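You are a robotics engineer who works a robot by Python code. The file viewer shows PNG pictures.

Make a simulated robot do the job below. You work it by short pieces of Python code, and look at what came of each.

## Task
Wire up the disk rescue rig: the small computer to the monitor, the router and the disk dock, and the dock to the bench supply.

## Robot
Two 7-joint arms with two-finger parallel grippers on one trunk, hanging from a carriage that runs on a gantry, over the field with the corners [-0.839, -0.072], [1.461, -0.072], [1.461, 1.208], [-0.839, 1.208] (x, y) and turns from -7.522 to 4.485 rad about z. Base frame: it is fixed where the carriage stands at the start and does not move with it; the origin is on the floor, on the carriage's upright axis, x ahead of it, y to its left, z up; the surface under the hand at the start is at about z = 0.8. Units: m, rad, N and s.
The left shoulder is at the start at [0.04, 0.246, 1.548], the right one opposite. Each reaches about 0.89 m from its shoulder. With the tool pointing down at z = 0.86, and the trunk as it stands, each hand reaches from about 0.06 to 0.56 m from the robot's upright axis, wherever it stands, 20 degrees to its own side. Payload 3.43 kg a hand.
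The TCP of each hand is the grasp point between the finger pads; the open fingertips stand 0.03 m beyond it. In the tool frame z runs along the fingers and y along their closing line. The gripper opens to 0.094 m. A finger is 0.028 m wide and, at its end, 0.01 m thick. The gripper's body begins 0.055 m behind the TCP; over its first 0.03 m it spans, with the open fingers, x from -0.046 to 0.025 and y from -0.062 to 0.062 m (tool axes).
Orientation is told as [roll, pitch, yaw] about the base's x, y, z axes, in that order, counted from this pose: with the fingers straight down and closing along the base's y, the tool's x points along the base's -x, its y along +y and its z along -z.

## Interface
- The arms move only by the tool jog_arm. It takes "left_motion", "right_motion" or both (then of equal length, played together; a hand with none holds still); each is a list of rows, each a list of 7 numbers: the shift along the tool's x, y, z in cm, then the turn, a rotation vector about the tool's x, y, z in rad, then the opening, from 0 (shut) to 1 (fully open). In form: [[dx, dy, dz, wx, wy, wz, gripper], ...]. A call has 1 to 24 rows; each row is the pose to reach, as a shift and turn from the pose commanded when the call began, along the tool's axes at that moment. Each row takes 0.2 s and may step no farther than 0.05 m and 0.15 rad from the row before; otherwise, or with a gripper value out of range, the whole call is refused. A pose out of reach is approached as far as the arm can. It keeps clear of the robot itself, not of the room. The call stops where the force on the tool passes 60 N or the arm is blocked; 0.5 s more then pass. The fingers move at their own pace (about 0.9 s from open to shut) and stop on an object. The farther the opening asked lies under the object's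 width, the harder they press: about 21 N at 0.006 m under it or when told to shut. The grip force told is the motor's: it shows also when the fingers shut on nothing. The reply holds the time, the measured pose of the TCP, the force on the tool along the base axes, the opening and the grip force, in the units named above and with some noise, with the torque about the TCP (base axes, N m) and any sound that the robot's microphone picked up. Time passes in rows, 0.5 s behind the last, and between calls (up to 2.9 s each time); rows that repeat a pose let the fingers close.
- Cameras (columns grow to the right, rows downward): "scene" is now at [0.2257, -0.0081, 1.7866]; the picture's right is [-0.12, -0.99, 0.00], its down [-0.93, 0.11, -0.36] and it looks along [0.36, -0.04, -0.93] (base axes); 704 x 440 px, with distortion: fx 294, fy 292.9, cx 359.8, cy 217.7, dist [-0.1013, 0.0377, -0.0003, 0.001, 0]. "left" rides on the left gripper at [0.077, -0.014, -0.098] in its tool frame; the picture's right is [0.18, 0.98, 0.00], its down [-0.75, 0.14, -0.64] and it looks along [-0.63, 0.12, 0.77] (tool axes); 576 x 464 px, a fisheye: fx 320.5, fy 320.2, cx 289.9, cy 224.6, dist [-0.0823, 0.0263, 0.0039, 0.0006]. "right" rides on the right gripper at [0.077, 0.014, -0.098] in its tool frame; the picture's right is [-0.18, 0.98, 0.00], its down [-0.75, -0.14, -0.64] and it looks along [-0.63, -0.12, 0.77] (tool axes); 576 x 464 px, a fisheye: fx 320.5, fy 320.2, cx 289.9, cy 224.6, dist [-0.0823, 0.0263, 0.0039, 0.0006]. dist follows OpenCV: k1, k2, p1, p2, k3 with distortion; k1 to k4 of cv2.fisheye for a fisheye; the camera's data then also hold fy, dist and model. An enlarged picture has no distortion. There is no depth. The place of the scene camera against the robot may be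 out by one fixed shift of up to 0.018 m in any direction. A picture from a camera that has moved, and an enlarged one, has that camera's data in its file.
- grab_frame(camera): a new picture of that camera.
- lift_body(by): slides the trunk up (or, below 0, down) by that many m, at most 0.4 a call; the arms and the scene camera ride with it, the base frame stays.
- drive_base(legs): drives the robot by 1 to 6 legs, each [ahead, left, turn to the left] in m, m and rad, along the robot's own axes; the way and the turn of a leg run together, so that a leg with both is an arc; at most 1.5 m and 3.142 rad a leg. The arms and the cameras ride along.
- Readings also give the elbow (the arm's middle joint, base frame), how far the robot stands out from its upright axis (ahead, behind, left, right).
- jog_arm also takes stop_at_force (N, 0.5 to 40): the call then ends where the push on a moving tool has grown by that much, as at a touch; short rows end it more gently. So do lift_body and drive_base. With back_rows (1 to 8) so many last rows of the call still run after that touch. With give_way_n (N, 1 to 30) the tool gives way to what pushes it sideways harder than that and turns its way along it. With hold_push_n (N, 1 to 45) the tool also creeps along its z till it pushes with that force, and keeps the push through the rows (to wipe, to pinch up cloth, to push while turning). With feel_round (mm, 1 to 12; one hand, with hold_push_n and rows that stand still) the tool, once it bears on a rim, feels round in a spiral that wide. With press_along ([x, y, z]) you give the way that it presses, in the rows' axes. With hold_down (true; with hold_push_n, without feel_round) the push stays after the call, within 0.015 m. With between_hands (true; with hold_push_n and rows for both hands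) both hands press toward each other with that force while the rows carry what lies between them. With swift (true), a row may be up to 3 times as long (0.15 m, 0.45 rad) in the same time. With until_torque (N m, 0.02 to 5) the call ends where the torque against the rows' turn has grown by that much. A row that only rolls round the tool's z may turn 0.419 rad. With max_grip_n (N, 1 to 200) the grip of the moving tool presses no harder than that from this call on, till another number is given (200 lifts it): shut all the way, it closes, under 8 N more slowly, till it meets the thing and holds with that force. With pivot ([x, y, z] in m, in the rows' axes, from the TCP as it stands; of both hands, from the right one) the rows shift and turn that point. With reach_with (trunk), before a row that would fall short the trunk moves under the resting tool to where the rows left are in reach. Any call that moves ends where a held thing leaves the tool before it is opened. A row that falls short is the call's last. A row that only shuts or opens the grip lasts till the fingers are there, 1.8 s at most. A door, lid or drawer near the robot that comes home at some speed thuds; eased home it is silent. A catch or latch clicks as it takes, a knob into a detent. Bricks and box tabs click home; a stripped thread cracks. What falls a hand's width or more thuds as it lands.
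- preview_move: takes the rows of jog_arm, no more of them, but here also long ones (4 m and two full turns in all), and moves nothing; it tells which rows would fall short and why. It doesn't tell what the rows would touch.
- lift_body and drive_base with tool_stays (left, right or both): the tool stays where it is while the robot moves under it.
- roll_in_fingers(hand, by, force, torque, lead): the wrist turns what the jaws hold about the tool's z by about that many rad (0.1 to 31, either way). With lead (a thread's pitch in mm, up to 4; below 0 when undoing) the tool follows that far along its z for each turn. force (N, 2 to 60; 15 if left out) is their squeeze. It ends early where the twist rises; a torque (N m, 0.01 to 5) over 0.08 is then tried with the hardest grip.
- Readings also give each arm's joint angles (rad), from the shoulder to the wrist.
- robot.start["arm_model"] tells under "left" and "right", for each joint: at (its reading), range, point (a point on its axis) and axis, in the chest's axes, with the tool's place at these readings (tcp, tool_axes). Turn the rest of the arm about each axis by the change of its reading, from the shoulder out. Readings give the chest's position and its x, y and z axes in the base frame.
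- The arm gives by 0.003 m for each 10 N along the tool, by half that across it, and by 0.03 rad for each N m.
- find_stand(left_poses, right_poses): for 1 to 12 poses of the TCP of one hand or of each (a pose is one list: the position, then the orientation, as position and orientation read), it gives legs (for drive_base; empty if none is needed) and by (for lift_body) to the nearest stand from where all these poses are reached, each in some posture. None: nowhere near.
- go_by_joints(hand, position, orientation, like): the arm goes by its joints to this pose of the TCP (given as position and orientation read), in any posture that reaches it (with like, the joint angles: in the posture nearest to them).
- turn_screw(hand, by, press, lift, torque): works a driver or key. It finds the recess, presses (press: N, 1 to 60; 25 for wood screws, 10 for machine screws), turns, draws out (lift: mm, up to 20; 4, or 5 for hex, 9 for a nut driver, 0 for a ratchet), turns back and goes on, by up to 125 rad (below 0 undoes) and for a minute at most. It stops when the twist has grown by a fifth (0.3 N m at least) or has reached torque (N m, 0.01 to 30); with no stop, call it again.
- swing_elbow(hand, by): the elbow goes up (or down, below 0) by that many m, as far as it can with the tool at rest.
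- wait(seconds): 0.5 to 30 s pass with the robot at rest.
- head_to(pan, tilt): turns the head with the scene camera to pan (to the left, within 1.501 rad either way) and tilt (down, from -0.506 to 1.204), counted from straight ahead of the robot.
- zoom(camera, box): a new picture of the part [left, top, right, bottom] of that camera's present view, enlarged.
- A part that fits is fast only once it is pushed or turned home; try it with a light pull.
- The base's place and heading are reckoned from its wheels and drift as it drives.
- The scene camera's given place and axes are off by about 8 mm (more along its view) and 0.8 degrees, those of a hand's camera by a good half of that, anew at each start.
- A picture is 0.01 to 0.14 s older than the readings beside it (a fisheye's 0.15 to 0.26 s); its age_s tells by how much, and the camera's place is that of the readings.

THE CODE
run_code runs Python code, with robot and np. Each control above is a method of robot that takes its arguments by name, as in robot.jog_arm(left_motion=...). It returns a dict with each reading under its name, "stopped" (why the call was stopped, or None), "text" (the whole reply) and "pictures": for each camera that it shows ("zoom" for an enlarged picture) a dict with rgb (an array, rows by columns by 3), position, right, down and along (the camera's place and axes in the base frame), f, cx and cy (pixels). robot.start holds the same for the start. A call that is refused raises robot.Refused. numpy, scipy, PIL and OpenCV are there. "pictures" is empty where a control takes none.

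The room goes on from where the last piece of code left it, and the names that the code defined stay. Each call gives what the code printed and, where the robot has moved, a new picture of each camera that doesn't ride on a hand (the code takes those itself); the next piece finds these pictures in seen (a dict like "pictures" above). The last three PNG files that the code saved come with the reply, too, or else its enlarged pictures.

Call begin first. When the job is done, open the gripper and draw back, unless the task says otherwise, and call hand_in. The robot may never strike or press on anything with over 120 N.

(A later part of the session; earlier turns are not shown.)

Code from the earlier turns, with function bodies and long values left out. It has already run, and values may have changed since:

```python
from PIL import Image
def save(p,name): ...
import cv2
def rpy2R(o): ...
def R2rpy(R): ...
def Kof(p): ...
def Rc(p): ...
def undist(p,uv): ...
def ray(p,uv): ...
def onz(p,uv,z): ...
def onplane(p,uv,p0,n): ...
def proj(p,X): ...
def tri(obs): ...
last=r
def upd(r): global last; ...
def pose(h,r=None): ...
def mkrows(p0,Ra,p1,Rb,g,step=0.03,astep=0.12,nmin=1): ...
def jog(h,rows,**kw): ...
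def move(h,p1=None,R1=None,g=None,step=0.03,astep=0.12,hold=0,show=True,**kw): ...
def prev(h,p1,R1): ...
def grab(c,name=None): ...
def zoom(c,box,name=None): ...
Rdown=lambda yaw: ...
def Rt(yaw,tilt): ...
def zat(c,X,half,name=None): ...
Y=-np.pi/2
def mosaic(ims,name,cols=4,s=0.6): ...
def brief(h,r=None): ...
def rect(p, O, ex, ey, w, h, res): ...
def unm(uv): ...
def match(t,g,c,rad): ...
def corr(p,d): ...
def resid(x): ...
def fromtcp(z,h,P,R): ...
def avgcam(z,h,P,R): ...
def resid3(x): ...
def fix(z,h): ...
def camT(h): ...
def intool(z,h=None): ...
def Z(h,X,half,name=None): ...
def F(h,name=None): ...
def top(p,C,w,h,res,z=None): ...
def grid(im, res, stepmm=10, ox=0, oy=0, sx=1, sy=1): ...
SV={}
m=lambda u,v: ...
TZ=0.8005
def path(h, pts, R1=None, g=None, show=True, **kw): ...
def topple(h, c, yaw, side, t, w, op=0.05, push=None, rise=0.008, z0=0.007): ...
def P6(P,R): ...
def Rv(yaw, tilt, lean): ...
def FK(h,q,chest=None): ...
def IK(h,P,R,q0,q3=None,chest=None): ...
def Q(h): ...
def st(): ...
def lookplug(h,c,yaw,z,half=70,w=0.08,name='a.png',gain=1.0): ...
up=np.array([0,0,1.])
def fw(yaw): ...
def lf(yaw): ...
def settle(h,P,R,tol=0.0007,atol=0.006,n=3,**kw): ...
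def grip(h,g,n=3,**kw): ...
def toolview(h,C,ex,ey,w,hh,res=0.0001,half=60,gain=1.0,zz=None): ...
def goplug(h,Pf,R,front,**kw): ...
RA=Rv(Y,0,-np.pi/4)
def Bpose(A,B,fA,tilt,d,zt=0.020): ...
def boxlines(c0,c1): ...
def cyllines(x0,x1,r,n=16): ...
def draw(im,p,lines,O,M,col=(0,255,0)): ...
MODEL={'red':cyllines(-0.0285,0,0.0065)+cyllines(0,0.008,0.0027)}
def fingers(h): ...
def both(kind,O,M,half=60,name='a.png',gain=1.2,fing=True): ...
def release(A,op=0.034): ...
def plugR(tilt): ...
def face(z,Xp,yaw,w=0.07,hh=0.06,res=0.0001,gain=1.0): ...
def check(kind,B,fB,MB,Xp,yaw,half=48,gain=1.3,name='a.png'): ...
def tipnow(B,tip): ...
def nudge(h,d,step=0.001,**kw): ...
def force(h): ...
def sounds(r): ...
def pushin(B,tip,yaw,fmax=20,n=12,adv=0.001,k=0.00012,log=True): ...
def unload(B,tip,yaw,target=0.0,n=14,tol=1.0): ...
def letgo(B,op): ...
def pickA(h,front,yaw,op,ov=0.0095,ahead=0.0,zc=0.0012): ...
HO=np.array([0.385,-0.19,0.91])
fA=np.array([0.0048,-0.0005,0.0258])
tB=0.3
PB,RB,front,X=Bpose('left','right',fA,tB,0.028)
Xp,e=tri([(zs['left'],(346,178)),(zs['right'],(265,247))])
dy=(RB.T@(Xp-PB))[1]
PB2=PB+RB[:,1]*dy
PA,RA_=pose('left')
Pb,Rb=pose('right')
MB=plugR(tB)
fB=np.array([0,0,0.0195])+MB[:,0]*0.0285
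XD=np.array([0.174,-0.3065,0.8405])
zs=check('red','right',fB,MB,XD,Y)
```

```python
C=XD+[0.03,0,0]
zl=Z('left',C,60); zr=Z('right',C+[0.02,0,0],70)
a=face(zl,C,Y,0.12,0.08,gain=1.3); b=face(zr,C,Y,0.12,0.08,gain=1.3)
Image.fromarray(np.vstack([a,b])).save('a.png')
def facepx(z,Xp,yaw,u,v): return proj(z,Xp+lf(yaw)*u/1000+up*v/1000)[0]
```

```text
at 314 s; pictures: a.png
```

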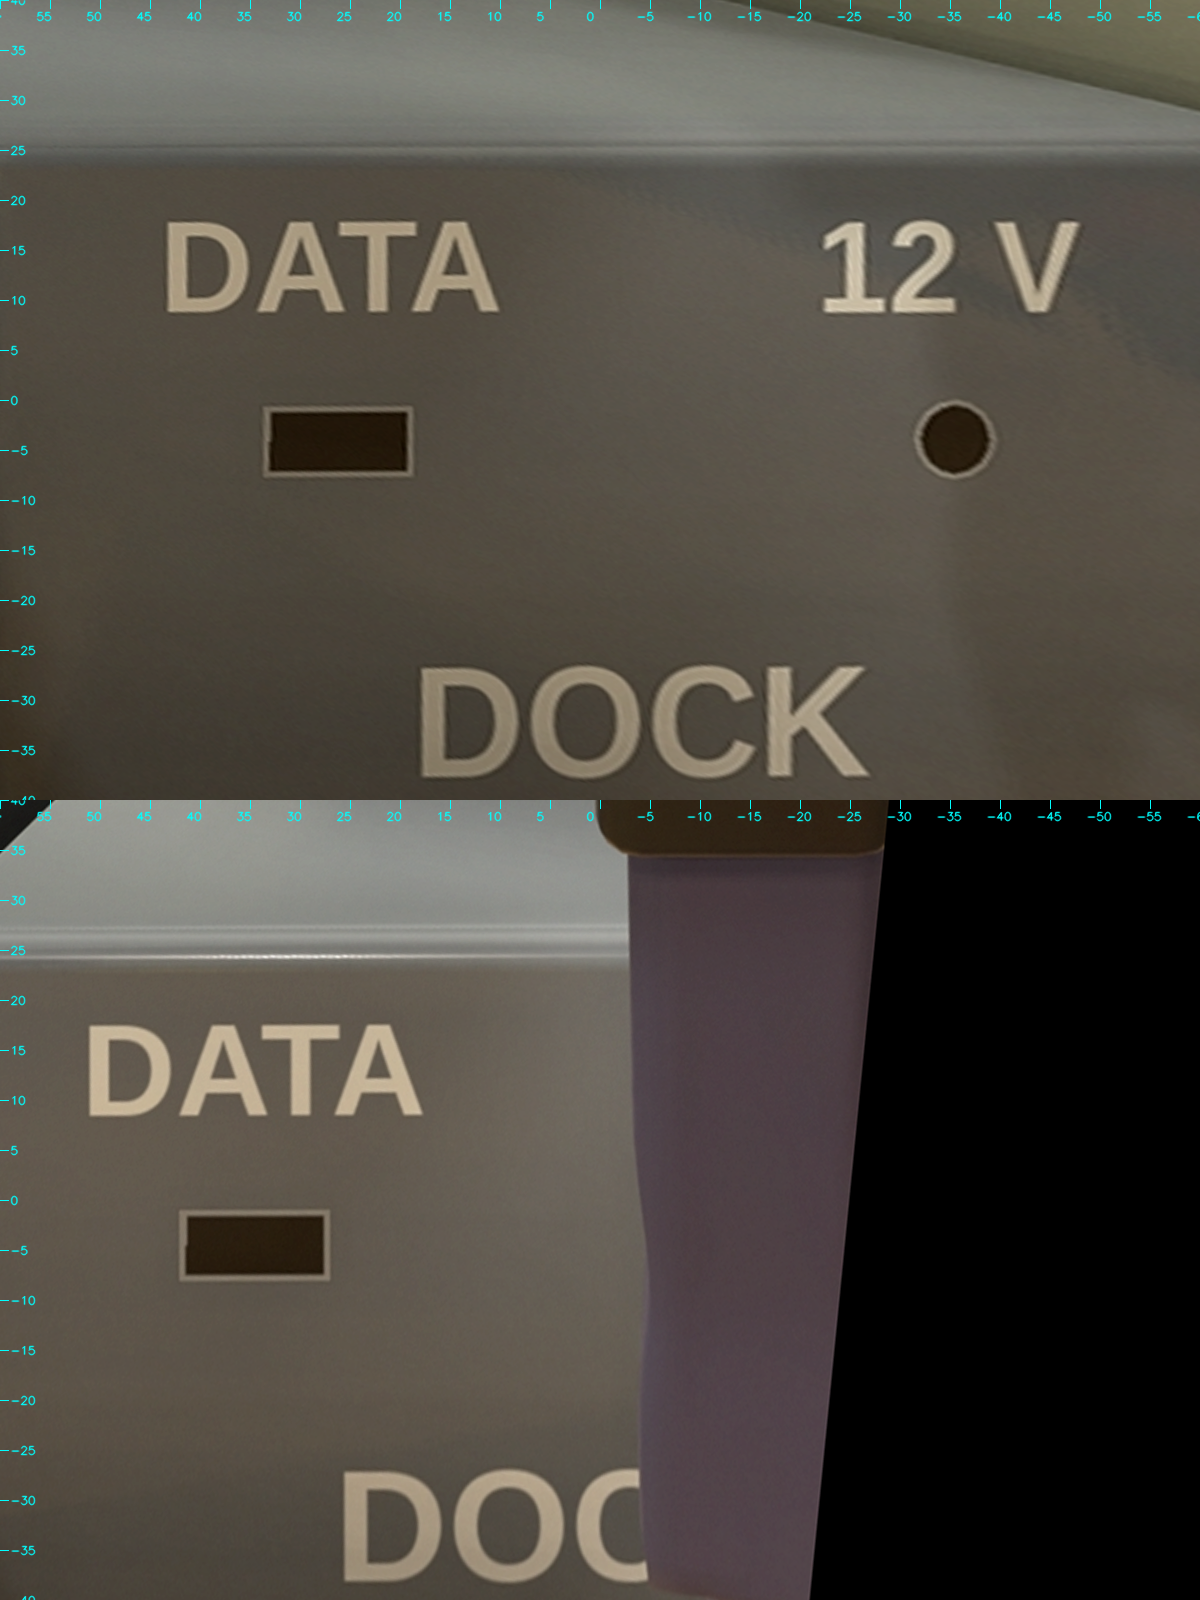

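```python
XDD,e=tri([(zl,facepx(zl,C,Y,26.1,-4.15)),(zr,facepx(zr,C,Y,34.5,-4.55))]); print(XDD,e)
print(tri([(zl,facepx(zl,C,Y,17.9,-26.8)),(zr,facepx(zr,C,Y,25.6,-27.2))]))
XD=onplane(zl,facepx(zl,C,Y,-35.5,-3.9),XDD,[0,1,0]); print(XD)
RI=Rt(Y,tB); tipB=fB+MB[:,0]*0.0085
goplug('right',XD+[0,0.02,0.002],RI,tipB,step=0.01,show=False)
goplug('right',XD+[0,0.004,0.001],RI,tipB,step=0.004,stop_at_force=3)
settle('right',XD+[0,0.004,0.001]-RI@tipB,RI,step=0.003,stop_at_force=3); print(tipnow('right',tipB))
zs=check('red','right',fB,MB,XD,Y)
```

```text
[ 0.2369 -0.3005  0.8397] [0.13, 0.13]
(array([ 0.2284, -0.301 ,  0.8175]), [0.15, 0.15])
[ 0.1776 -0.3005  0.8401]
right t 316.4 p [ 0.1769 -0.2523  0.8618] o [-0.003 -0.297 -1.57 ] F [-0.2, 0.2, 0.7] T [-0.03, 0.0, 0.02] w 0.0116 g 20.7 stop None
right t 318.2 p [ 0.177  -0.2562  0.8603] o [ 0.007 -0.3   -1.571] F [0.6, 0.3, 0.1] T [-0.01, -0.02, 0.03] w 0.0116 g 21.6 stop None
[ 0.1772 -0.299   0.8417]
at 318 s; pictures: scene, a.png
```

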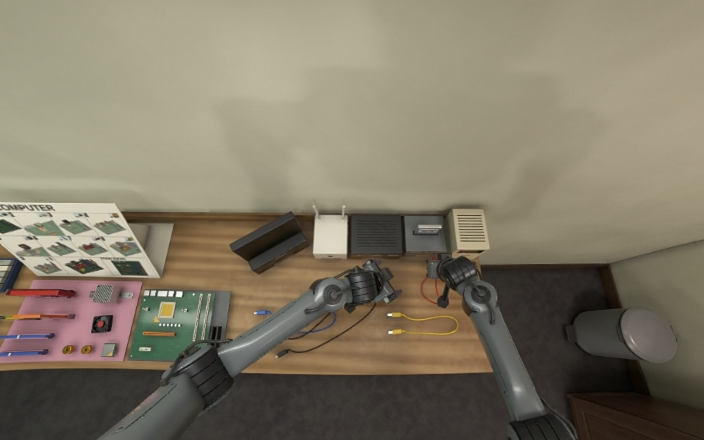

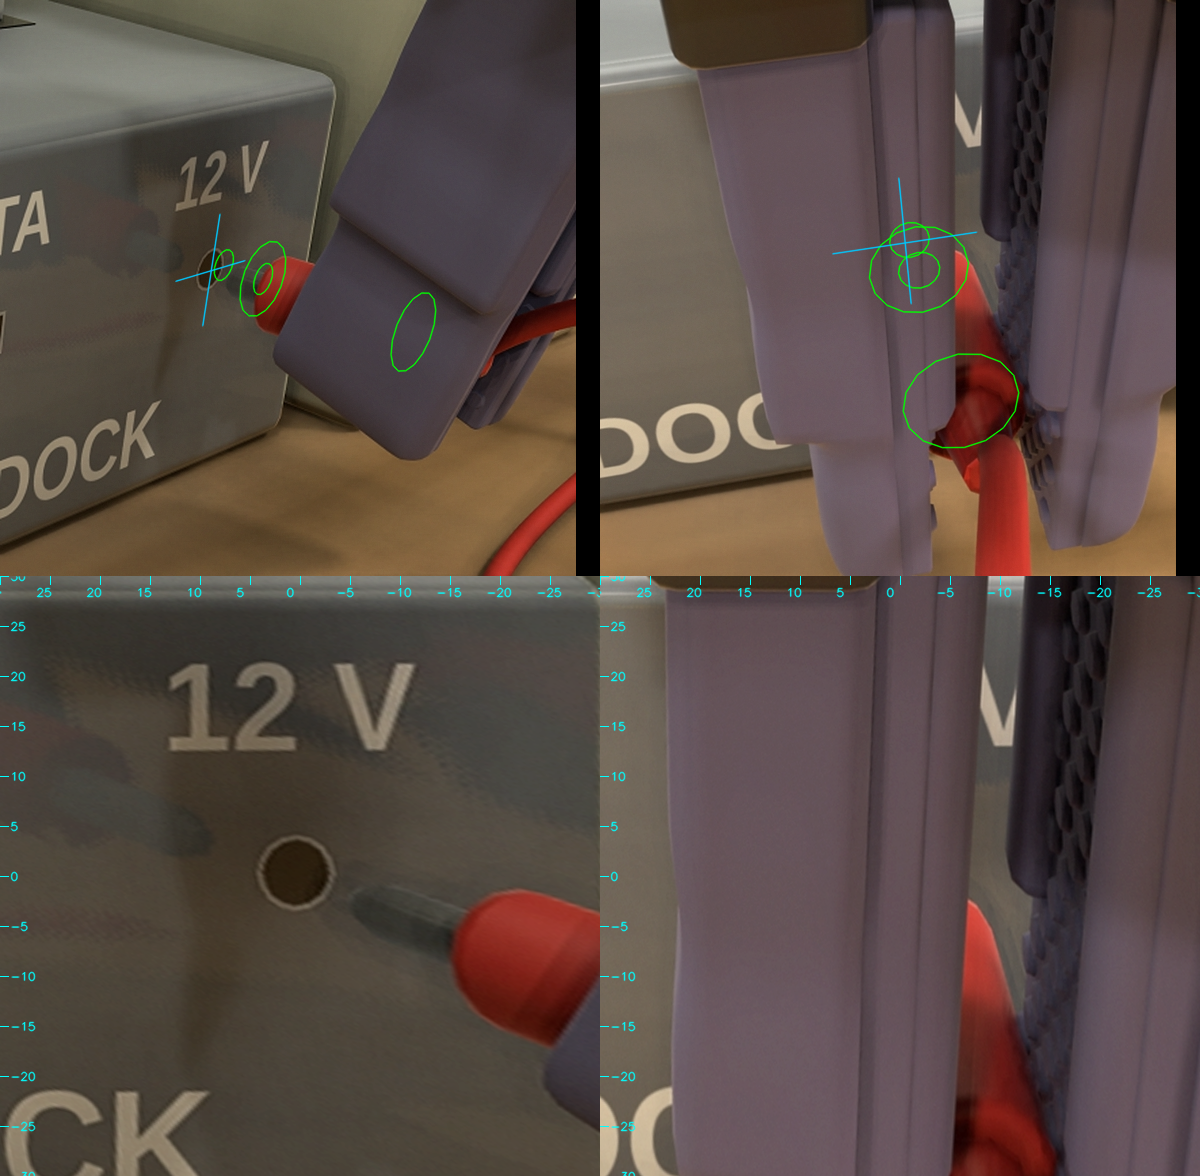

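```python
nudge('right',[-0.0013,-0.002,-0.0003],stop_at_force=3); print(tipnow('right',tipB))
z=Z('left',XD,48); a=face(z,XD,Y,0.06,0.04,gain=1.8)
nudge('right',[0,-0.005,0.0],stop_at_force=4); print(force('right'),tipnow('right',tipB))
z=Z('left',XD,48); b=face(z,XD,Y,0.06,0.04,gain=1.8)
mosaic([a,b],'a.png',cols=2,s=1)
```

```text
right t 319.3 p [ 0.1748 -0.2557  0.8592] o [ 0.007 -0.3   -1.57 ] F [-0.1, -0.7, 0.3] T [-0.01, 0.0, -0.03] w 0.0116 g 21.3 stop None
[ 0.175  -0.2985  0.8406]
right t 320.9 p [ 0.1757 -0.2603  0.8598] o [ 0.007 -0.3   -1.571] F [0.2, 0.0, 0.0] T [0.0, 0.01, -0.01] w 0.0116 g 21.0 stop stopped in row 6 (right hand): the force on the tool changed by as much as was asked; the commanded pose now lies on the row's line, as far along as the tool got
   >> stopped in row 6 (right hand): the force on the tool changed by as much as was asked; the commanded pose now lies on the row's line, as far along as the tool got
(array([1.8, 1.2, 0.1]), array([ 0.01, -0.01,  0.06])) [ 0.1759 -0.303   0.841 ]
at 321 s; pictures: scene, a.png
```

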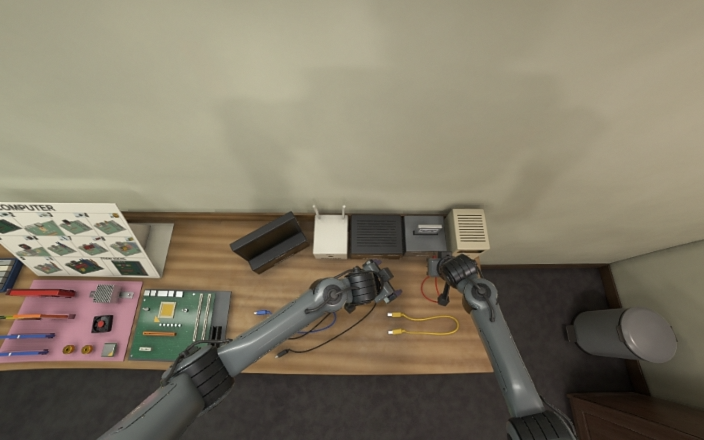

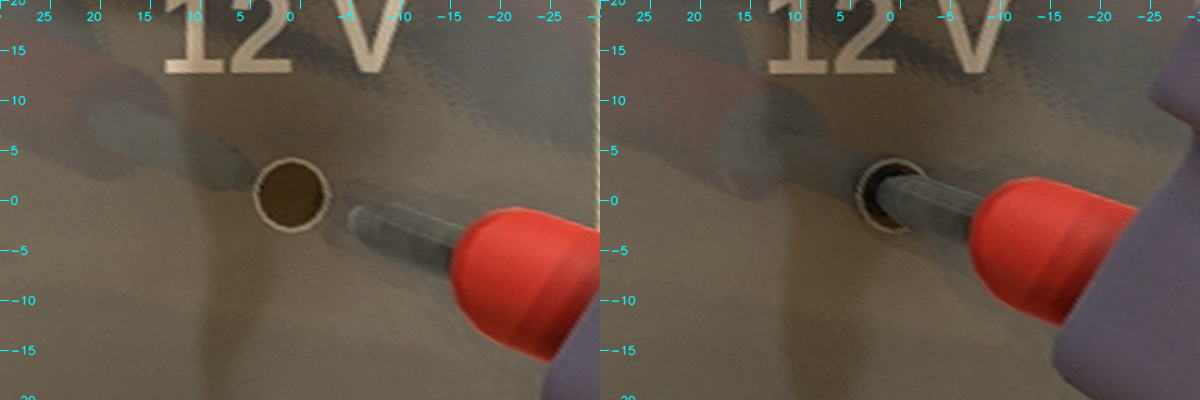

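```python
nudge('right',[0.0006,0,0],show=False)
pushin('right',tipB,Y,fmax=17,n=20,adv=0.0013,k=0.00015)
z=Z('left',XD,48); b=face(z,XD,Y,0.08,0.06,gain=1.6); Image.fromarray(b).save('a.png')
```

```text
0 push 2.0 side 0.5 up 0.6 T [-0.01 -0.03  0.01] tip [ 0.1759 -0.3033  0.841 ] w 0.0116 []
1 push 1.9 side -0.5 up 0.3 T [ 0.05  0.02 -0.01] tip [ 0.1745 -0.3038  0.8416] w 0.0116 []
2 push 2.5 side 0.2 up 0.8 T [ 0.03 -0.01 -0.04] tip [ 0.1763 -0.3052  0.8413] w 0.0116 []
3 push 4.7 side -0.1 up 1.0 T [ 0.04 -0.01  0.  ] tip [ 0.1765 -0.3059  0.8407] w 0.0116 []
4 push 7.0 side -0.5 up 1.9 T [0.04 0.02 0.  ] tip [ 0.1771 -0.3054  0.8407] w 0.0116 []
5 push 7.3 side -0.4 up 0.1 T [ 0.08  0.03 -0.05] tip [ 0.177  -0.3057  0.8408] w 0.0116 []
6 push 9.0 side -0.2 up 0.8 T [ 0.11  0.   -0.02] tip [ 0.1763 -0.3088  0.8402] w 0.0116 []
7 push 10.3 side 0.4 up 1.9 T [ 0.11  0.01 -0.03] tip [ 0.1757 -0.3078  0.8405] w 0.0116 []
8 push 11.4 side 0.3 up 3.2 T [0.06 0.   0.03] tip [ 0.1757 -0.3083  0.8405] w 0.0116 []
9 push 12.3 side -0.5 up 3.5 T [0.1  0.01 0.02] tip [ 0.1754 -0.3083  0.8411] w 0.0116 []
10 push 9.0 side -0.1 up -0.4 T [ 0.19 -0.06  0.03] tip [ 0.175  -0.3117  0.8407] w 0.0116 ['heard: snap']
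11 push 9.3 side 0.1 up -0.4 T [ 0.14 -0.02  0.03] tip [ 0.1753 -0.3127  0.841 ] w 0.0116 []
12 push 11.6 side 0.7 up 0.1 T [ 0.16 -0.02 -0.01] tip [ 0.1753 -0.3128  0.8409] w 0.0116 []
13 push 14.0 side -1.3 up 1.3 T [ 0.19 -0.01 -0.06] tip [ 0.1752 -0.3123  0.84  ] w 0.0116 []
14 push 14.7 side 0.1 up 2.6 T [0.13 0.03 0.01] tip [ 0.1752 -0.3123  0.84  ] w 0.0116 []
15 push 17.2 side -0.8 up 1.5 T [ 0.17 -0.02 -0.03] tip [ 0.175  -0.3122  0.8399] w 0.0116 []
at 345 s; pictures: scene, a.png
```

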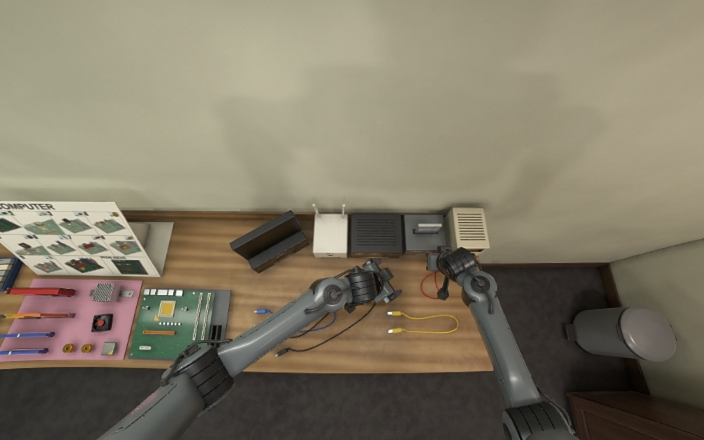

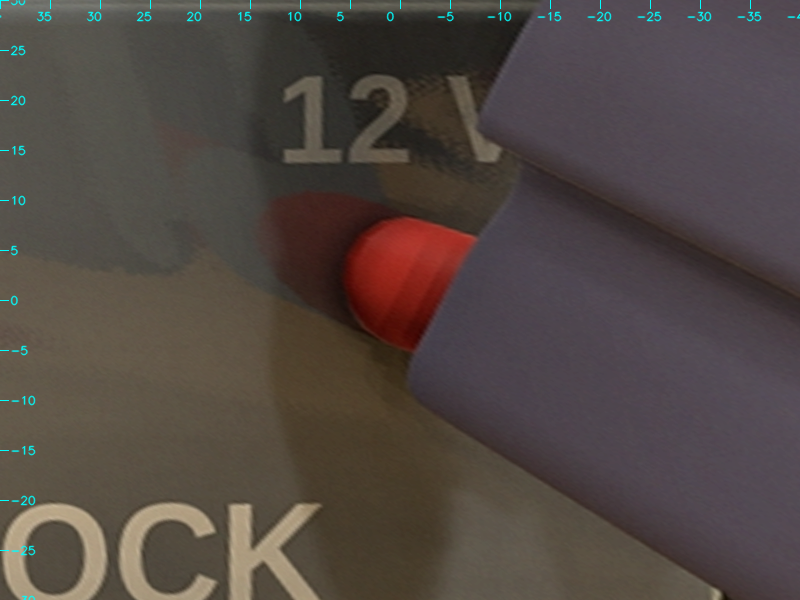

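```python
def finish(B,tip,yaw,op):
    unload(B,tip,yaw,0,tol=2); unload(B,tip,yaw,-3,tol=0.8,n=5)
    unload(B,tip,yaw,5,tol=1.5,n=5); unload(B,tip,yaw,1,tol=1.5,n=3)
    letgo(B,op)
finish('right',tipB,Y,0.028)
move('right',[0.15,-0.17,0.96],Rt(Y,0.3),show=False)
z=Z('left',XD+[0,0.02,0],70,'a.png')
XV=np.array([0.361,-0.29,0.8405]); XC=np.array([0.309,-0.29,0.8405]); XN=np.array([0.413,-0.29,0.8405])
ims=[]
for Xq in (XDD,XC,XV,XN):
    move('left',Xq+[0.012,0.075,0.025],Rt(Y,0.65),hold=2,show=False)
    z=Z('left',Xq,40); ims.append(face(z,Xq,Y,0.035,0.025,res=0.00005,gain=2.0))
    SV['port%d'%len(ims)]=z
mosaic(ims,'b.png',cols=2,s=1); brief('left')
```

```text
push 11.6 side -0.4 up 0.7 tip [ 0.1752 -0.3123  0.8398] []
 push 5.3 side -0.7 up -0.6 tip [ 0.1752 -0.3123  0.8399] []
 push 2.7 side -0.8 up 0.1 tip [ 0.1751 -0.3123  0.8401] []
 push 2.5 side -0.2 up -2.3 tip [ 0.1752 -0.3123  0.8401] []
 push 3.3 side -0.7 up -1.9 tip [ 0.1752 -0.3123  0.8402] []
 push 0.8 side -0.9 up -0.5 tip [ 0.1752 -0.3123  0.84  ] []
 push -2.9 side 0.4 up -1.6 tip [ 0.1754 -0.3121  0.8401] []
 push 2.7 side 1.4 up -2.6 tip [ 0.1756 -0.3117  0.8421] []
 push 3.3 side -0.2 up -1.9 tip [ 0.1757 -0.3117  0.8422] []
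 push 4.5 side 0.9 up -1.6 tip [ 0.1754 -0.3118  0.8416] []
 push 4.7 side -0.2 up -0.9 tip [ 0.1754 -0.3118  0.8416] []
 push 0.5 side -0.1 up -2.0 tip [ 0.1757 -0.3118  0.8421] []
 push 0.3 side -0.3 up -1.2 tip [ 0.1757 -0.3118  0.8422] []
right t 364.9 p [ 0.1741 -0.2685  0.862 ] o [ 0.007 -0.298 -1.573] F [0.6, 0.6, 0.5] T [0.02, -0.02, -0.04] w 0.0277 g 0.2 stop None
right t 367.5 p [ 0.1736 -0.2478  0.9279] o [ 0.007 -0.298 -1.573] F [-0.4, 0.9, 0.2] T [0.0, 0.01, -0.01] w 0.0277 g 0.0 stop None
left t 374.4 p [ 0.4273 -0.2161  0.8664] o [-0.001 -0.647 -1.565] F [-0.1, 0.8, 0.2] T [0.02, -0.02, -0.01] w 0.0936 g 0.1 stop None
at 374 s; pictures: scene, a.png, b.png
```

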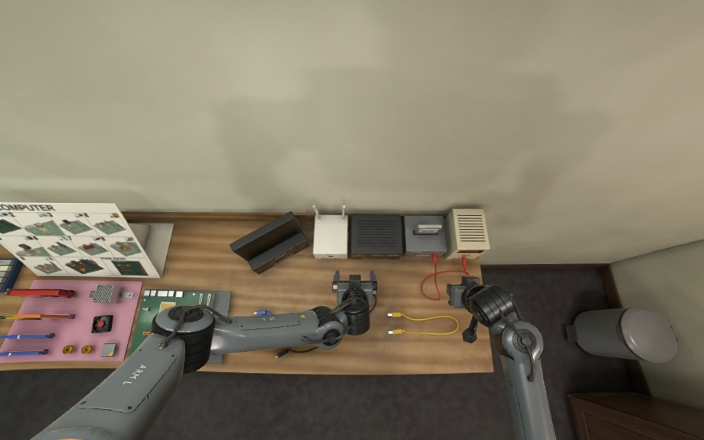

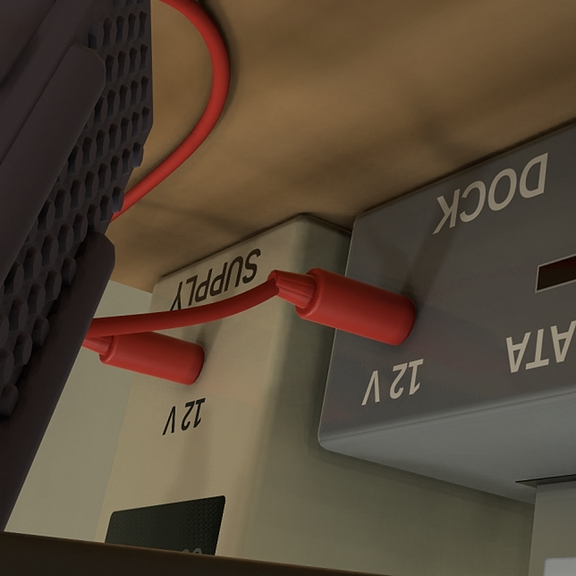

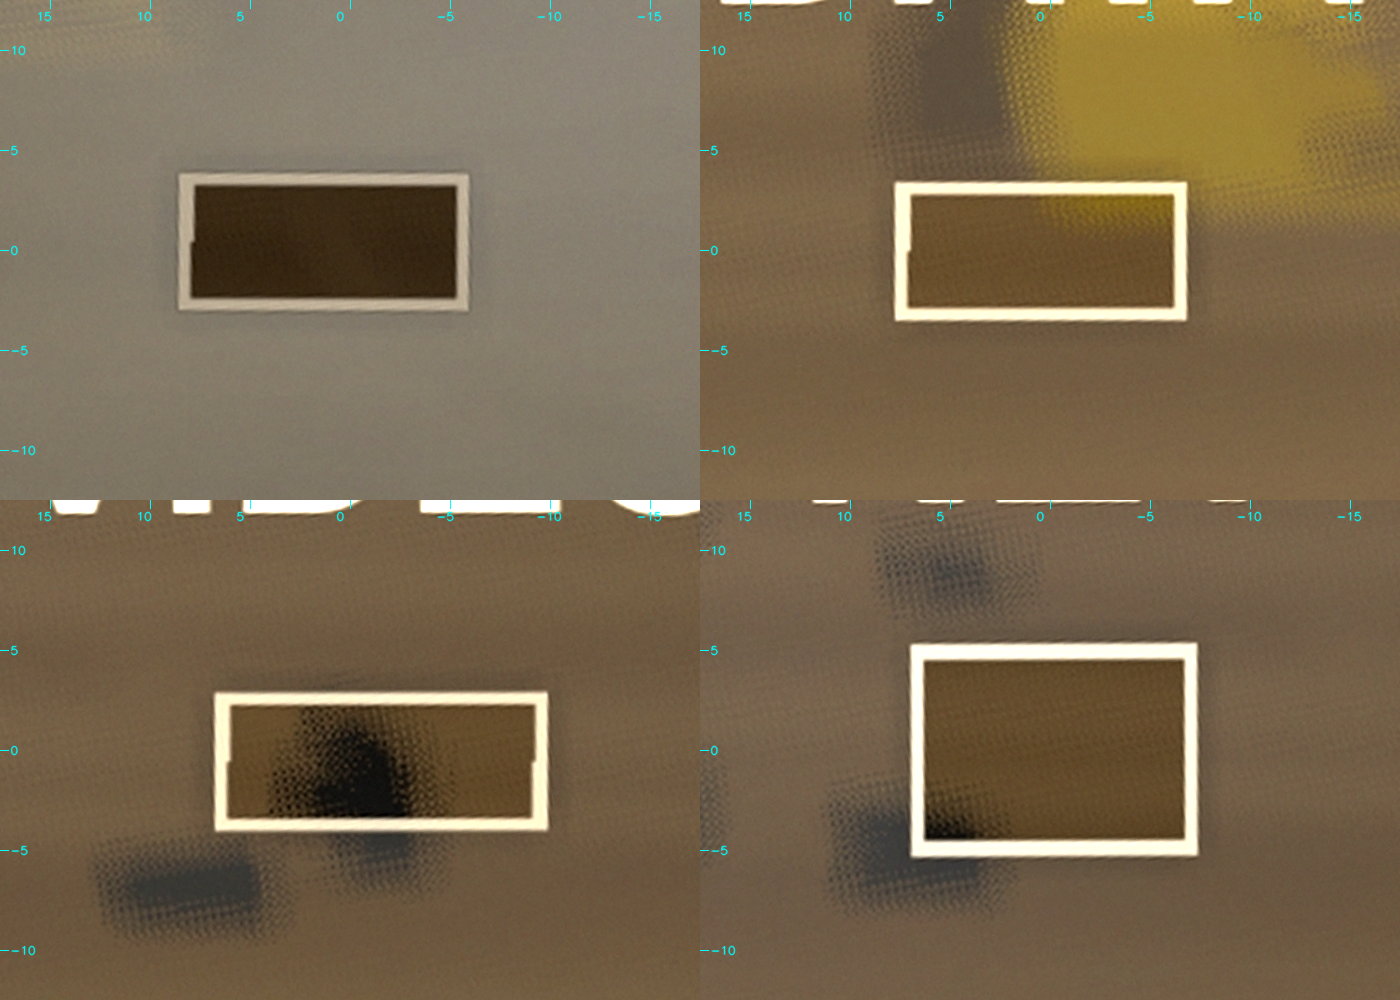

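```python
print(Q('left'),last['left_elbow'])
move('left',[0.50,-0.16,0.92],Rt(Y,0.35),show=False)
def elbow(h,zt=1.17):
    dz=zt-last[h+'_elbow'][2]
    if dz<-0.015: upd(robot.swing_elbow(hand=h,by=float(dz)))
    print(Q(h),last[h+'_elbow'])
elbow('left',1.19)
move('left',[0.66,-0.12,0.92],Rt(-0.8,0.1),show=False); print(Q('left'),last['left_elbow'])
yw=0.07; c0=np.array([0.727,-0.1145,0])
move('left',[c0[0]+0.006,c0[1],0.895],Rt(yw,0),g=0.42,hold=2); print(Q('left'),last['left_elbow'])
zz=lookplug('left',c0,yw,TZ+0.017); F('left','b.png');
```

```text
[ 0.552  0.229 -1.827  1.33   0.34  -1.103  1.508] [0.7261, -0.0486, 1.211]
[ 0.124  0.483 -1.164  1.784  0.075 -1.246  1.126] [0.8059, 0.0697, 1.193]
[-0.438  0.222 -0.209  1.92  -0.12  -1.393  1.159] [0.741, 0.2337, 1.1879]
left t 380.7 p [ 0.7348 -0.1151  0.8962] o [-0.001 -0.006  0.071] F [-0.2, -0.6, 0.1] T [0.01, 0.03, 0.0] w 0.0395 g 0.0 stop None
[-0.408 -0.094  0.192  1.819  0.086 -1.398  1.332] [0.6479, 0.2235, 1.1794]
at 381 s; pictures: scene, a.png, b.png
```

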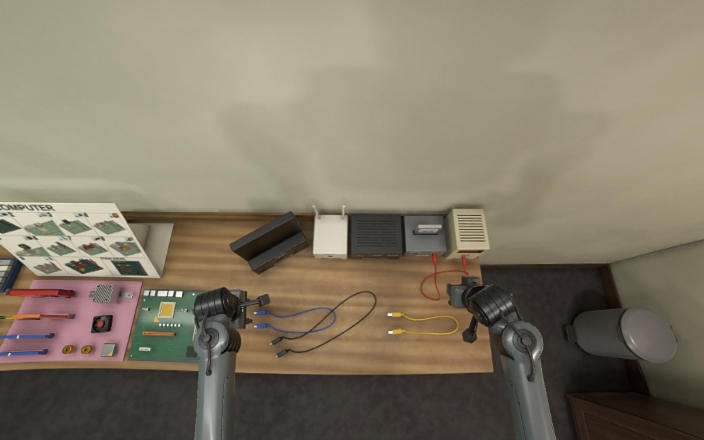

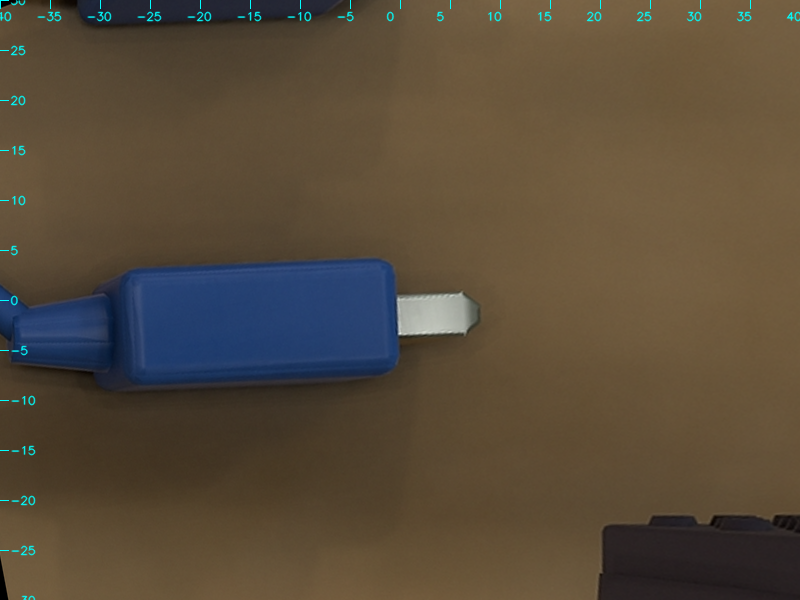

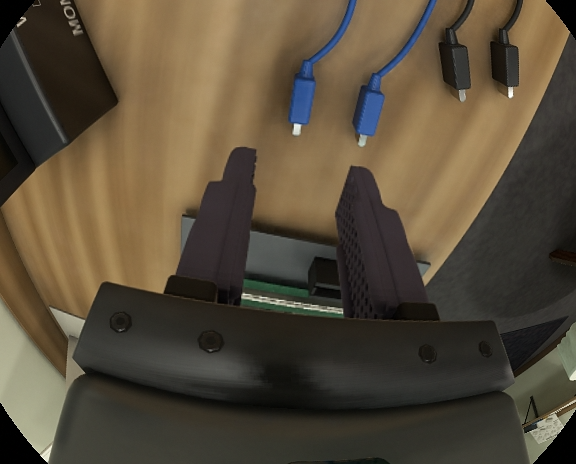

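```python
fr=c0+fw(yw)*-0.0002+lf(yw)*-0.0015; ywp=yw+0.038
P,R=pickA('left',fr,ywp,0.026,ov=0.009,zc=0.002)
a=toolview('left',[0.015,0,0.014],[-1,0,0],[0,-1,0],0.07,0.04,half=70)
grip('left',0,4)
move('left',pose('left')[0]+up*0.04,R,step=0.01)
b=toolview('left',[0.015,0,0.014],[-1,0,0],[0,-1,0],0.07,0.04,half=70)
mosaic([a,b],'a.png',cols=2,s=1)
move('left',[0.735,-0.15,0.98],R,step=0.02); print(Q('left'))
F('left','b.png');
```

```text
left t 384.6 p [ 0.7323 -0.1154  0.8326] o [ 0.002 -0.005  0.104] F [0.7, -0.4, 0.2] T [0.02, -0.02, 0.0] w 0.0254 g 0.0 stop None
left t 385.9 p [ 0.7322 -0.1153  0.8326] o [ 0.004 -0.005  0.104] F [0.1, -0.3, -0.1] T [0.06, 0.02, -0.01] w 0.0112 g 21.3 stop None
left t 387.3 p [ 0.7334 -0.1158  0.8703] o [ 0.002 -0.006  0.113] F [0.1, 0.6, 0.8] T [0.0, 0.04, 0.0] w 0.0112 g 21.1 stop None
left t 389.0 p [ 0.7353 -0.151   0.9806] o [0.    0.003 0.104] F [0.2, -0.6, -0.1] T [-0.04, 0.0, 0.01] w 0.0112 g 21.1 stop None
[-0.342 -0.058  0.169  2.004  0.068 -1.658  1.414]
at 389 s; pictures: scene, a.png, b.png
```

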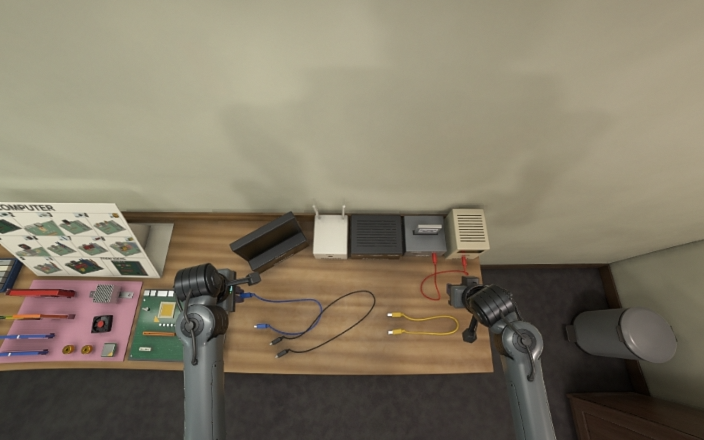

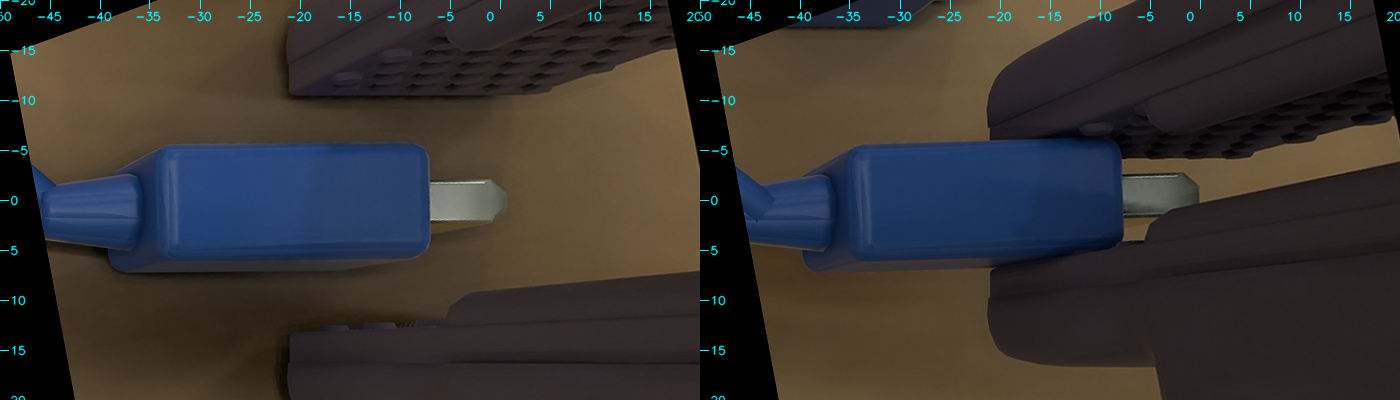

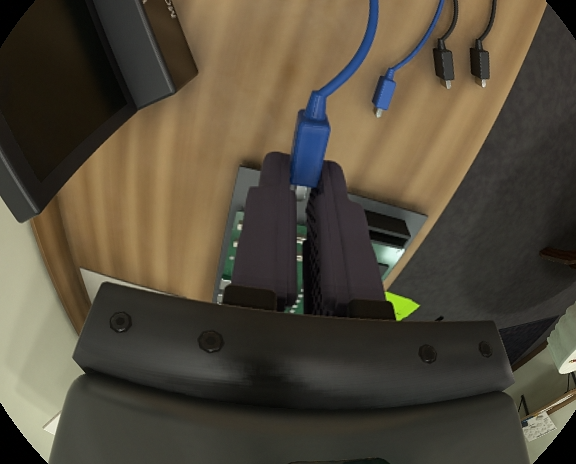

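```python
zoom('scene',[230,260,390,370],'a.png')
fA=np.array([0.007,-0.0004,0.023])
goplug('left',[0.66,-0.17,0.95],Rt(-0.6,0),fA,step=0.02,astep=0.08)
goplug('left',[0.55,-0.19,0.93],Rt(-1.4,0),fA,step=0.02,astep=0.08); print(Q('left'),last['left_elbow'])
F('left','b.png')
HO=np.array([0.41,-0.19,0.91])
goplug('left',HO,RA,fA,step=0.02,astep=0.08); print(Q('left'),last['left_elbow'])
F('left','c.png');
```

```text
left t 391.2 p [ 0.6655 -0.1719  0.9735] o [-0.001 -0.002 -0.602] F [0.1, 0.2, -0.4] T [0.0, -0.01, 0.01] w 0.0112 g 21.3 stop None
left t 393.6 p [ 0.552  -0.1986  0.9543] o [-0.002  0.    -1.391] F [0.3, 0.5, -0.7] T [-0.01, -0.01, 0.0] w 0.0112 g 20.7 stop None
[-0.143  0.024 -0.281  1.752 -0.386 -1.611  0.831] [0.6749, 0.1401, 1.1611]
left t 397.0 p [ 0.425  -0.195   0.9265] o [-0.787  0.001 -1.576] F [0.4, 0.3, -0.7] T [0.0, -0.02, 0.0] w 0.0112 g 21.1 stop None
[-0.017 -0.148  0.066  1.307 -1.295 -0.906  1.115] [0.6272, 0.0919, 1.1677]
at 397 s; pictures: scene, a.png, b.png, c.png
```

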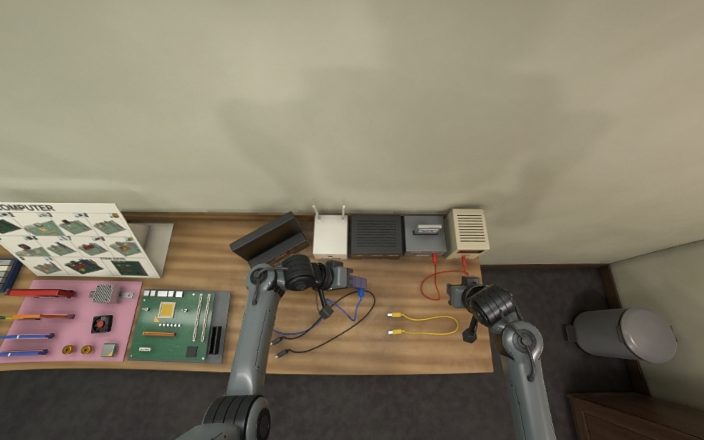

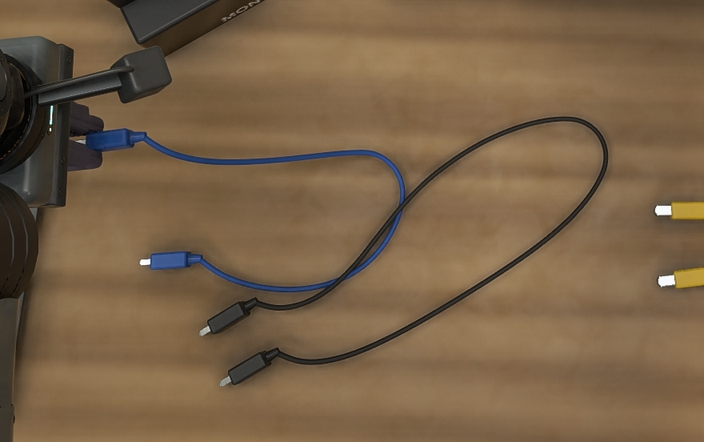

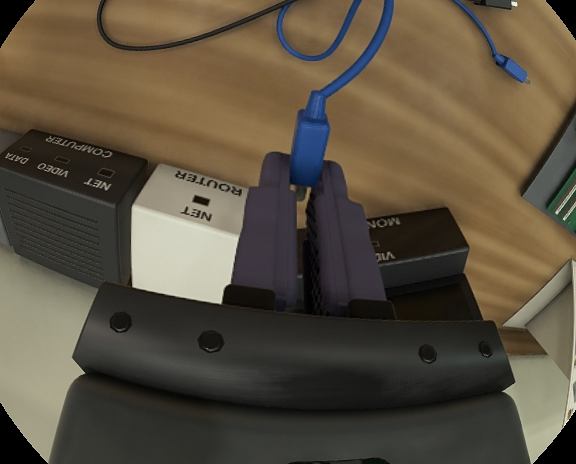

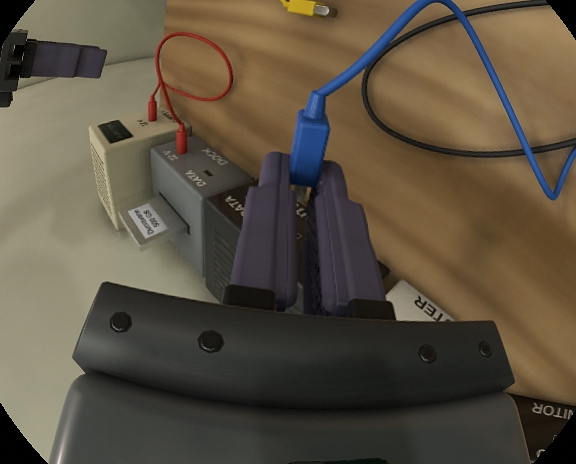

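```python
MODEL['blue']=boxlines((-0.0275,-0.009,-0.0058),(0,0.009,0.0058))+boxlines((0,-0.006,-0.00225),(0.0075,0.006,0.00225))
MA=np.array([[-1,0,0],[0,0,-1],[0,-1,0]],float).T
def bothA(kind,A,fA,MA,half=70,name='a.png',gain=1.3):
    PA,RA_=pose(A); O=PA+RA_@fA; M=RA_@MA; ims=[];zs={}
    for h in ('left','right'):
        z=Z(h,O-M[:,0]*0.012,half); im=cv2.convertScaleAbs(z['rgb'],alpha=gain)
        z=dict(z); t,Mc=camT(h); P,R=pose(h); z['position']=P+R@t; z['right'],z['down'],z['along']=(R@Mc).T; zs[h]=z
        draw(im,z,MODEL[kind],O,M)
        if h!=A: draw(im,z,fingers(A),*pose(A),col=(255,255,0))
        ims.append(im)
    mosaic(ims,name,cols=2,s=1); return zs
tB=0.25
PB,RB,front,X=Bpose('left','right',fA,tB,0.026)
move('right',PB-RB[:,2]*0.10,RB,g=0.038/0.094)
move('right',PB-RB[:,2]*0.03,RB,step=0.012,hold=1); print(Q('right'),last['right_elbow'])
zs=bothA('blue','left',fA,MA)
```

```text
right t 399.1 p [ 0.3276 -0.1335  0.9928] o [ 0.798 -0.178 -1.759] F [0.0, -1.0, 0.1] T [-0.01, -0.01, 0.02] w 0.0374 g 0.2 stop None
right t 400.8 p [ 0.3753 -0.1491  0.9449] o [ 0.802 -0.179 -1.752] F [0.1, -0.2, 0.0] T [-0.02, -0.01, 0.0] w 0.0374 g 0.0 stop None
[-0.37   0.047 -0.017  1.737 -1.035 -0.628  1.11 ] [0.1661, 0.2065, 1.1733]
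at 401 s; pictures: scene, a.png
```

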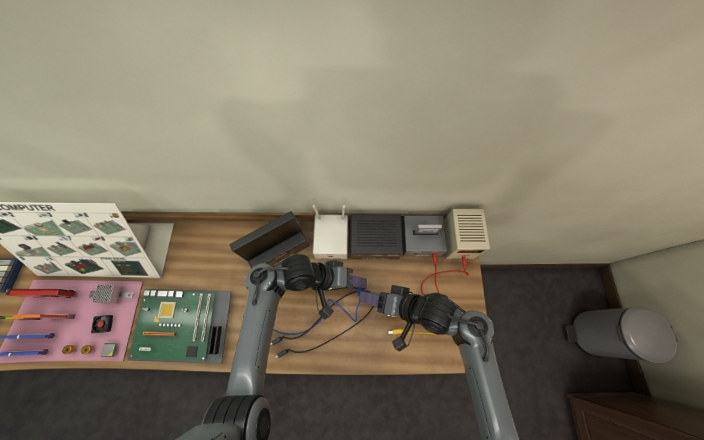

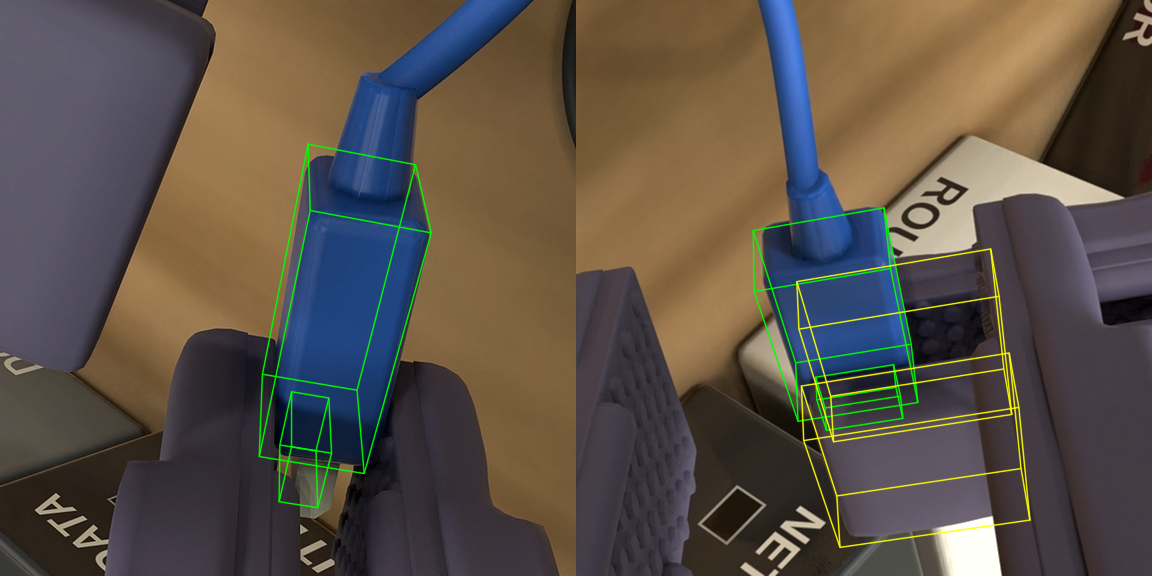

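```python
def takeover(A,B,PB2,RB,wlo,whi,kind,fA,MA):
    move(B,PB2-RB[:,2]*0.012,RB,step=0.005,stop_at_force=4,show=False)
    move(B,PB2,RB,step=0.003,stop_at_force=4,show=False)
    assert not last['stopped'],last['text']
    settle(B,PB2,RB,step=0.002,stop_at_force=4); brief(A)
    PA,RA_=pose(A); Pb,Rb=pose(B)
    print('B front corner in A',RA_.T@(Pb+Rb@np.array([-0.014,0.0,0.03])-PA),'front in B',Rb.T@(PA+RA_@fA-Pb))
    grip(B,(whi+0.006)/0.094,3)
    grip(B,0,4); brief(A)
    zs=bothA(kind,A,fA,MA)
    assert wlo<last[B+'_width']<whi
    PA,RA_=pose(A); Pb,Rb=pose(B)
    return Rb.T@(PA+RA_@fA-Pb)
fB=takeover('left','right',PB+RB[:,1]*0.0006,RB,0.0145,0.02,'blue',fA,MA); print(fB)
```

```text
right t 405.3 p [ 0.395  -0.1563  0.9218] o [ 0.802 -0.177 -1.754] F [0.8, 0.1, -0.6] T [-0.05, 0.01, 0.01] w 0.0374 g 0.0 stop None
left t 405.3 p [ 0.4253 -0.195   0.9263] o [-0.787  0.001 -1.576] F [-0.8, -0.3, 0.3] T [0.0, -0.01, 0.0] w 0.0112 g 21.2 stop None
B front corner in A [0.0175 0.0073 0.0247] front in B [-0.0261  0.0017  0.0252]
right t 406.5 p [ 0.395  -0.1564  0.9218] o [ 0.802 -0.177 -1.754] F [-0.7, -0.2, 0.9] T [-0.02, 0.01, -0.01] w 0.0255 g 0.1 stop None
right t 407.9 p [ 0.3954 -0.1563  0.9223] o [ 0.802 -0.177 -1.753] F [1.2, 0.2, 1.6] T [0.0, -0.02, 0.04] w 0.0159 g 21.2 stop None
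left t 407.9 p [ 0.4264 -0.1961  0.9256] o [-0.787  0.    -1.576] F [-1.7, -0.1, -0.9] T [-0.08, -0.03, -0.01] w 0.0112 g 20.7 stop None
[-0.0269  0.0013  0.0268]
at 408 s; pictures: scene, a.png
```

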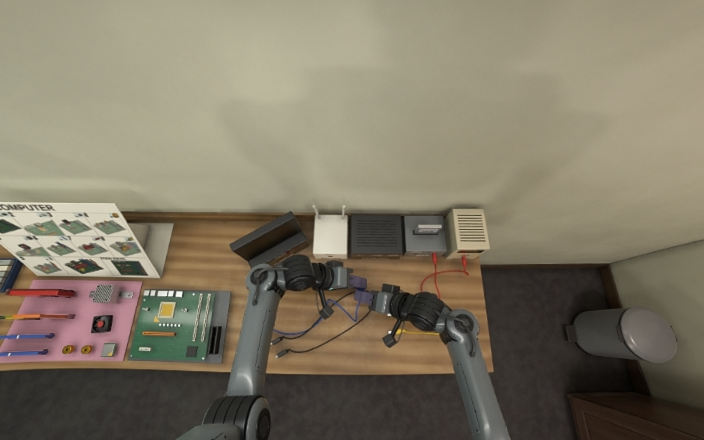

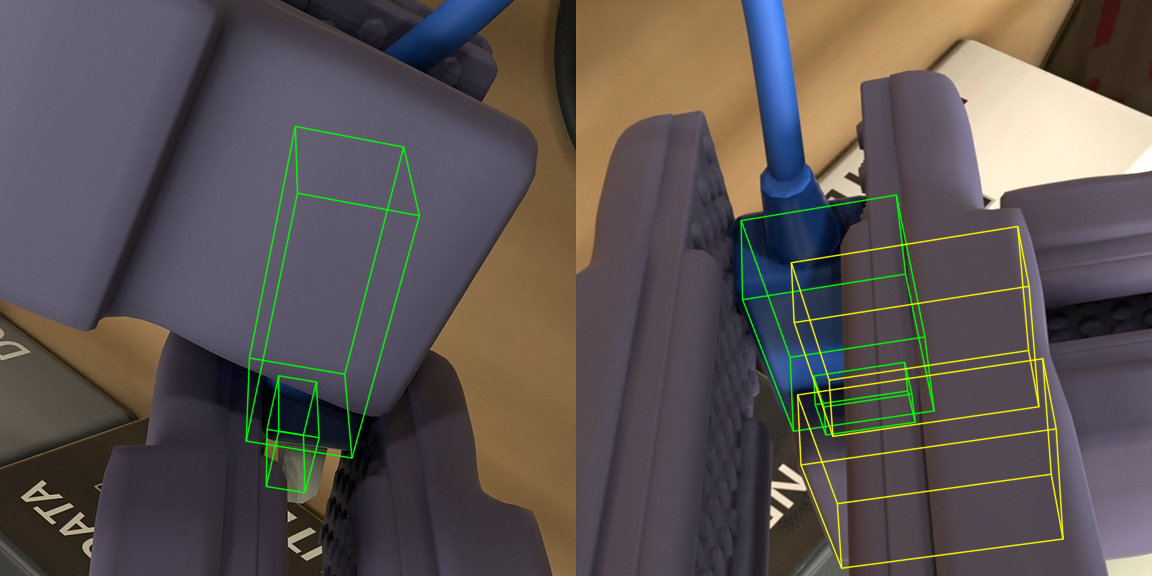

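```python
release('left')
MODEL['blue']=boxlines((-0.0275,-0.0085,-0.0058),(0,0.0085,0.0058))+boxlines((0,-0.006,-0.00225),(0.0075,0.006,0.00225))
MB=plugR(tB); fB=np.array([-0.0265,0,0.0262]); RI=Rt(Y,tB)
goplug('right',[0.34,-0.19,0.875],RI,fB,step=0.02,astep=0.1)
move('left',[0.49,-0.185,0.92],Rt(Y-0.9,0.45),g=1,show=False)
move('left',[0.46,-0.20,0.90],Rt(Y-1.65,0.45),g=1,hold=2); print(Q('left'),last['left_elbow'])
def inspect(kind,B,fB,MB,half=40,gain=1.5,name='a.png'):
    A='left' if B=='right' else 'right'
    Pb,Rb=pose(B); O=Pb+Rb@fB; M=Rb@MB; ims=[]
    for h in (A,B):
        z=Z(h,O-M[:,0]*0.005,half if h==A else 55); im=cv2.convertScaleAbs(z['rgb'],alpha=gain); raw=im.copy()
        z=dict(z); t,Mc=camT(h); P,R=pose(h); z['position']=P+R@t; z['right'],z['down'],z['along']=(R@Mc).T; zs[h]=z
        draw(im,z,MODEL[kind],O,M)
        if h==A: draw(im,z,fingers(B),*pose(B),col=(255,255,0))
        ims+=[raw[::-1,::-1],im[::-1,::-1]]
    mosaic(ims,name,cols=2,s=1)
inspect('blue','right',fB,MB); F('left','b.png');
```

```text
left t 409.1 p [ 0.4265 -0.1961  0.9257] o [-0.787  0.001 -1.576] F [0.6, -0.6, -0.4] T [-0.04, -0.03, 0.02] w 0.0342 g 0.1 stop None
left t 411.3 p [ 0.4757 -0.1996  0.9761] o [-0.787  0.001 -1.574] F [-0.3, 0.8, -0.3] T [0.01, 0.02, -0.01] w 0.0342 g 0.0 stop None
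right t 413.4 p [ 0.3399 -0.1575  0.8944] o [ 0.    -0.256 -1.571] F [-0.6, 0.5, 0.5] T [0.01, -0.01, -0.01] w 0.0159 g 20.9 stop None
left t 418.0 p [ 0.4584 -0.199   0.8993] o [ 0.002 -0.45   3.065] F [0.0, 0.0, 0.1] T [0.01, 0.02, 0.0] w 0.0941 g 0.1 stop None
[ 0.332  0.361 -0.897  1.384 -0.993 -0.59   0.152] [0.775, -0.0022, 1.201]
at 418 s; pictures: scene, a.png, b.png
```

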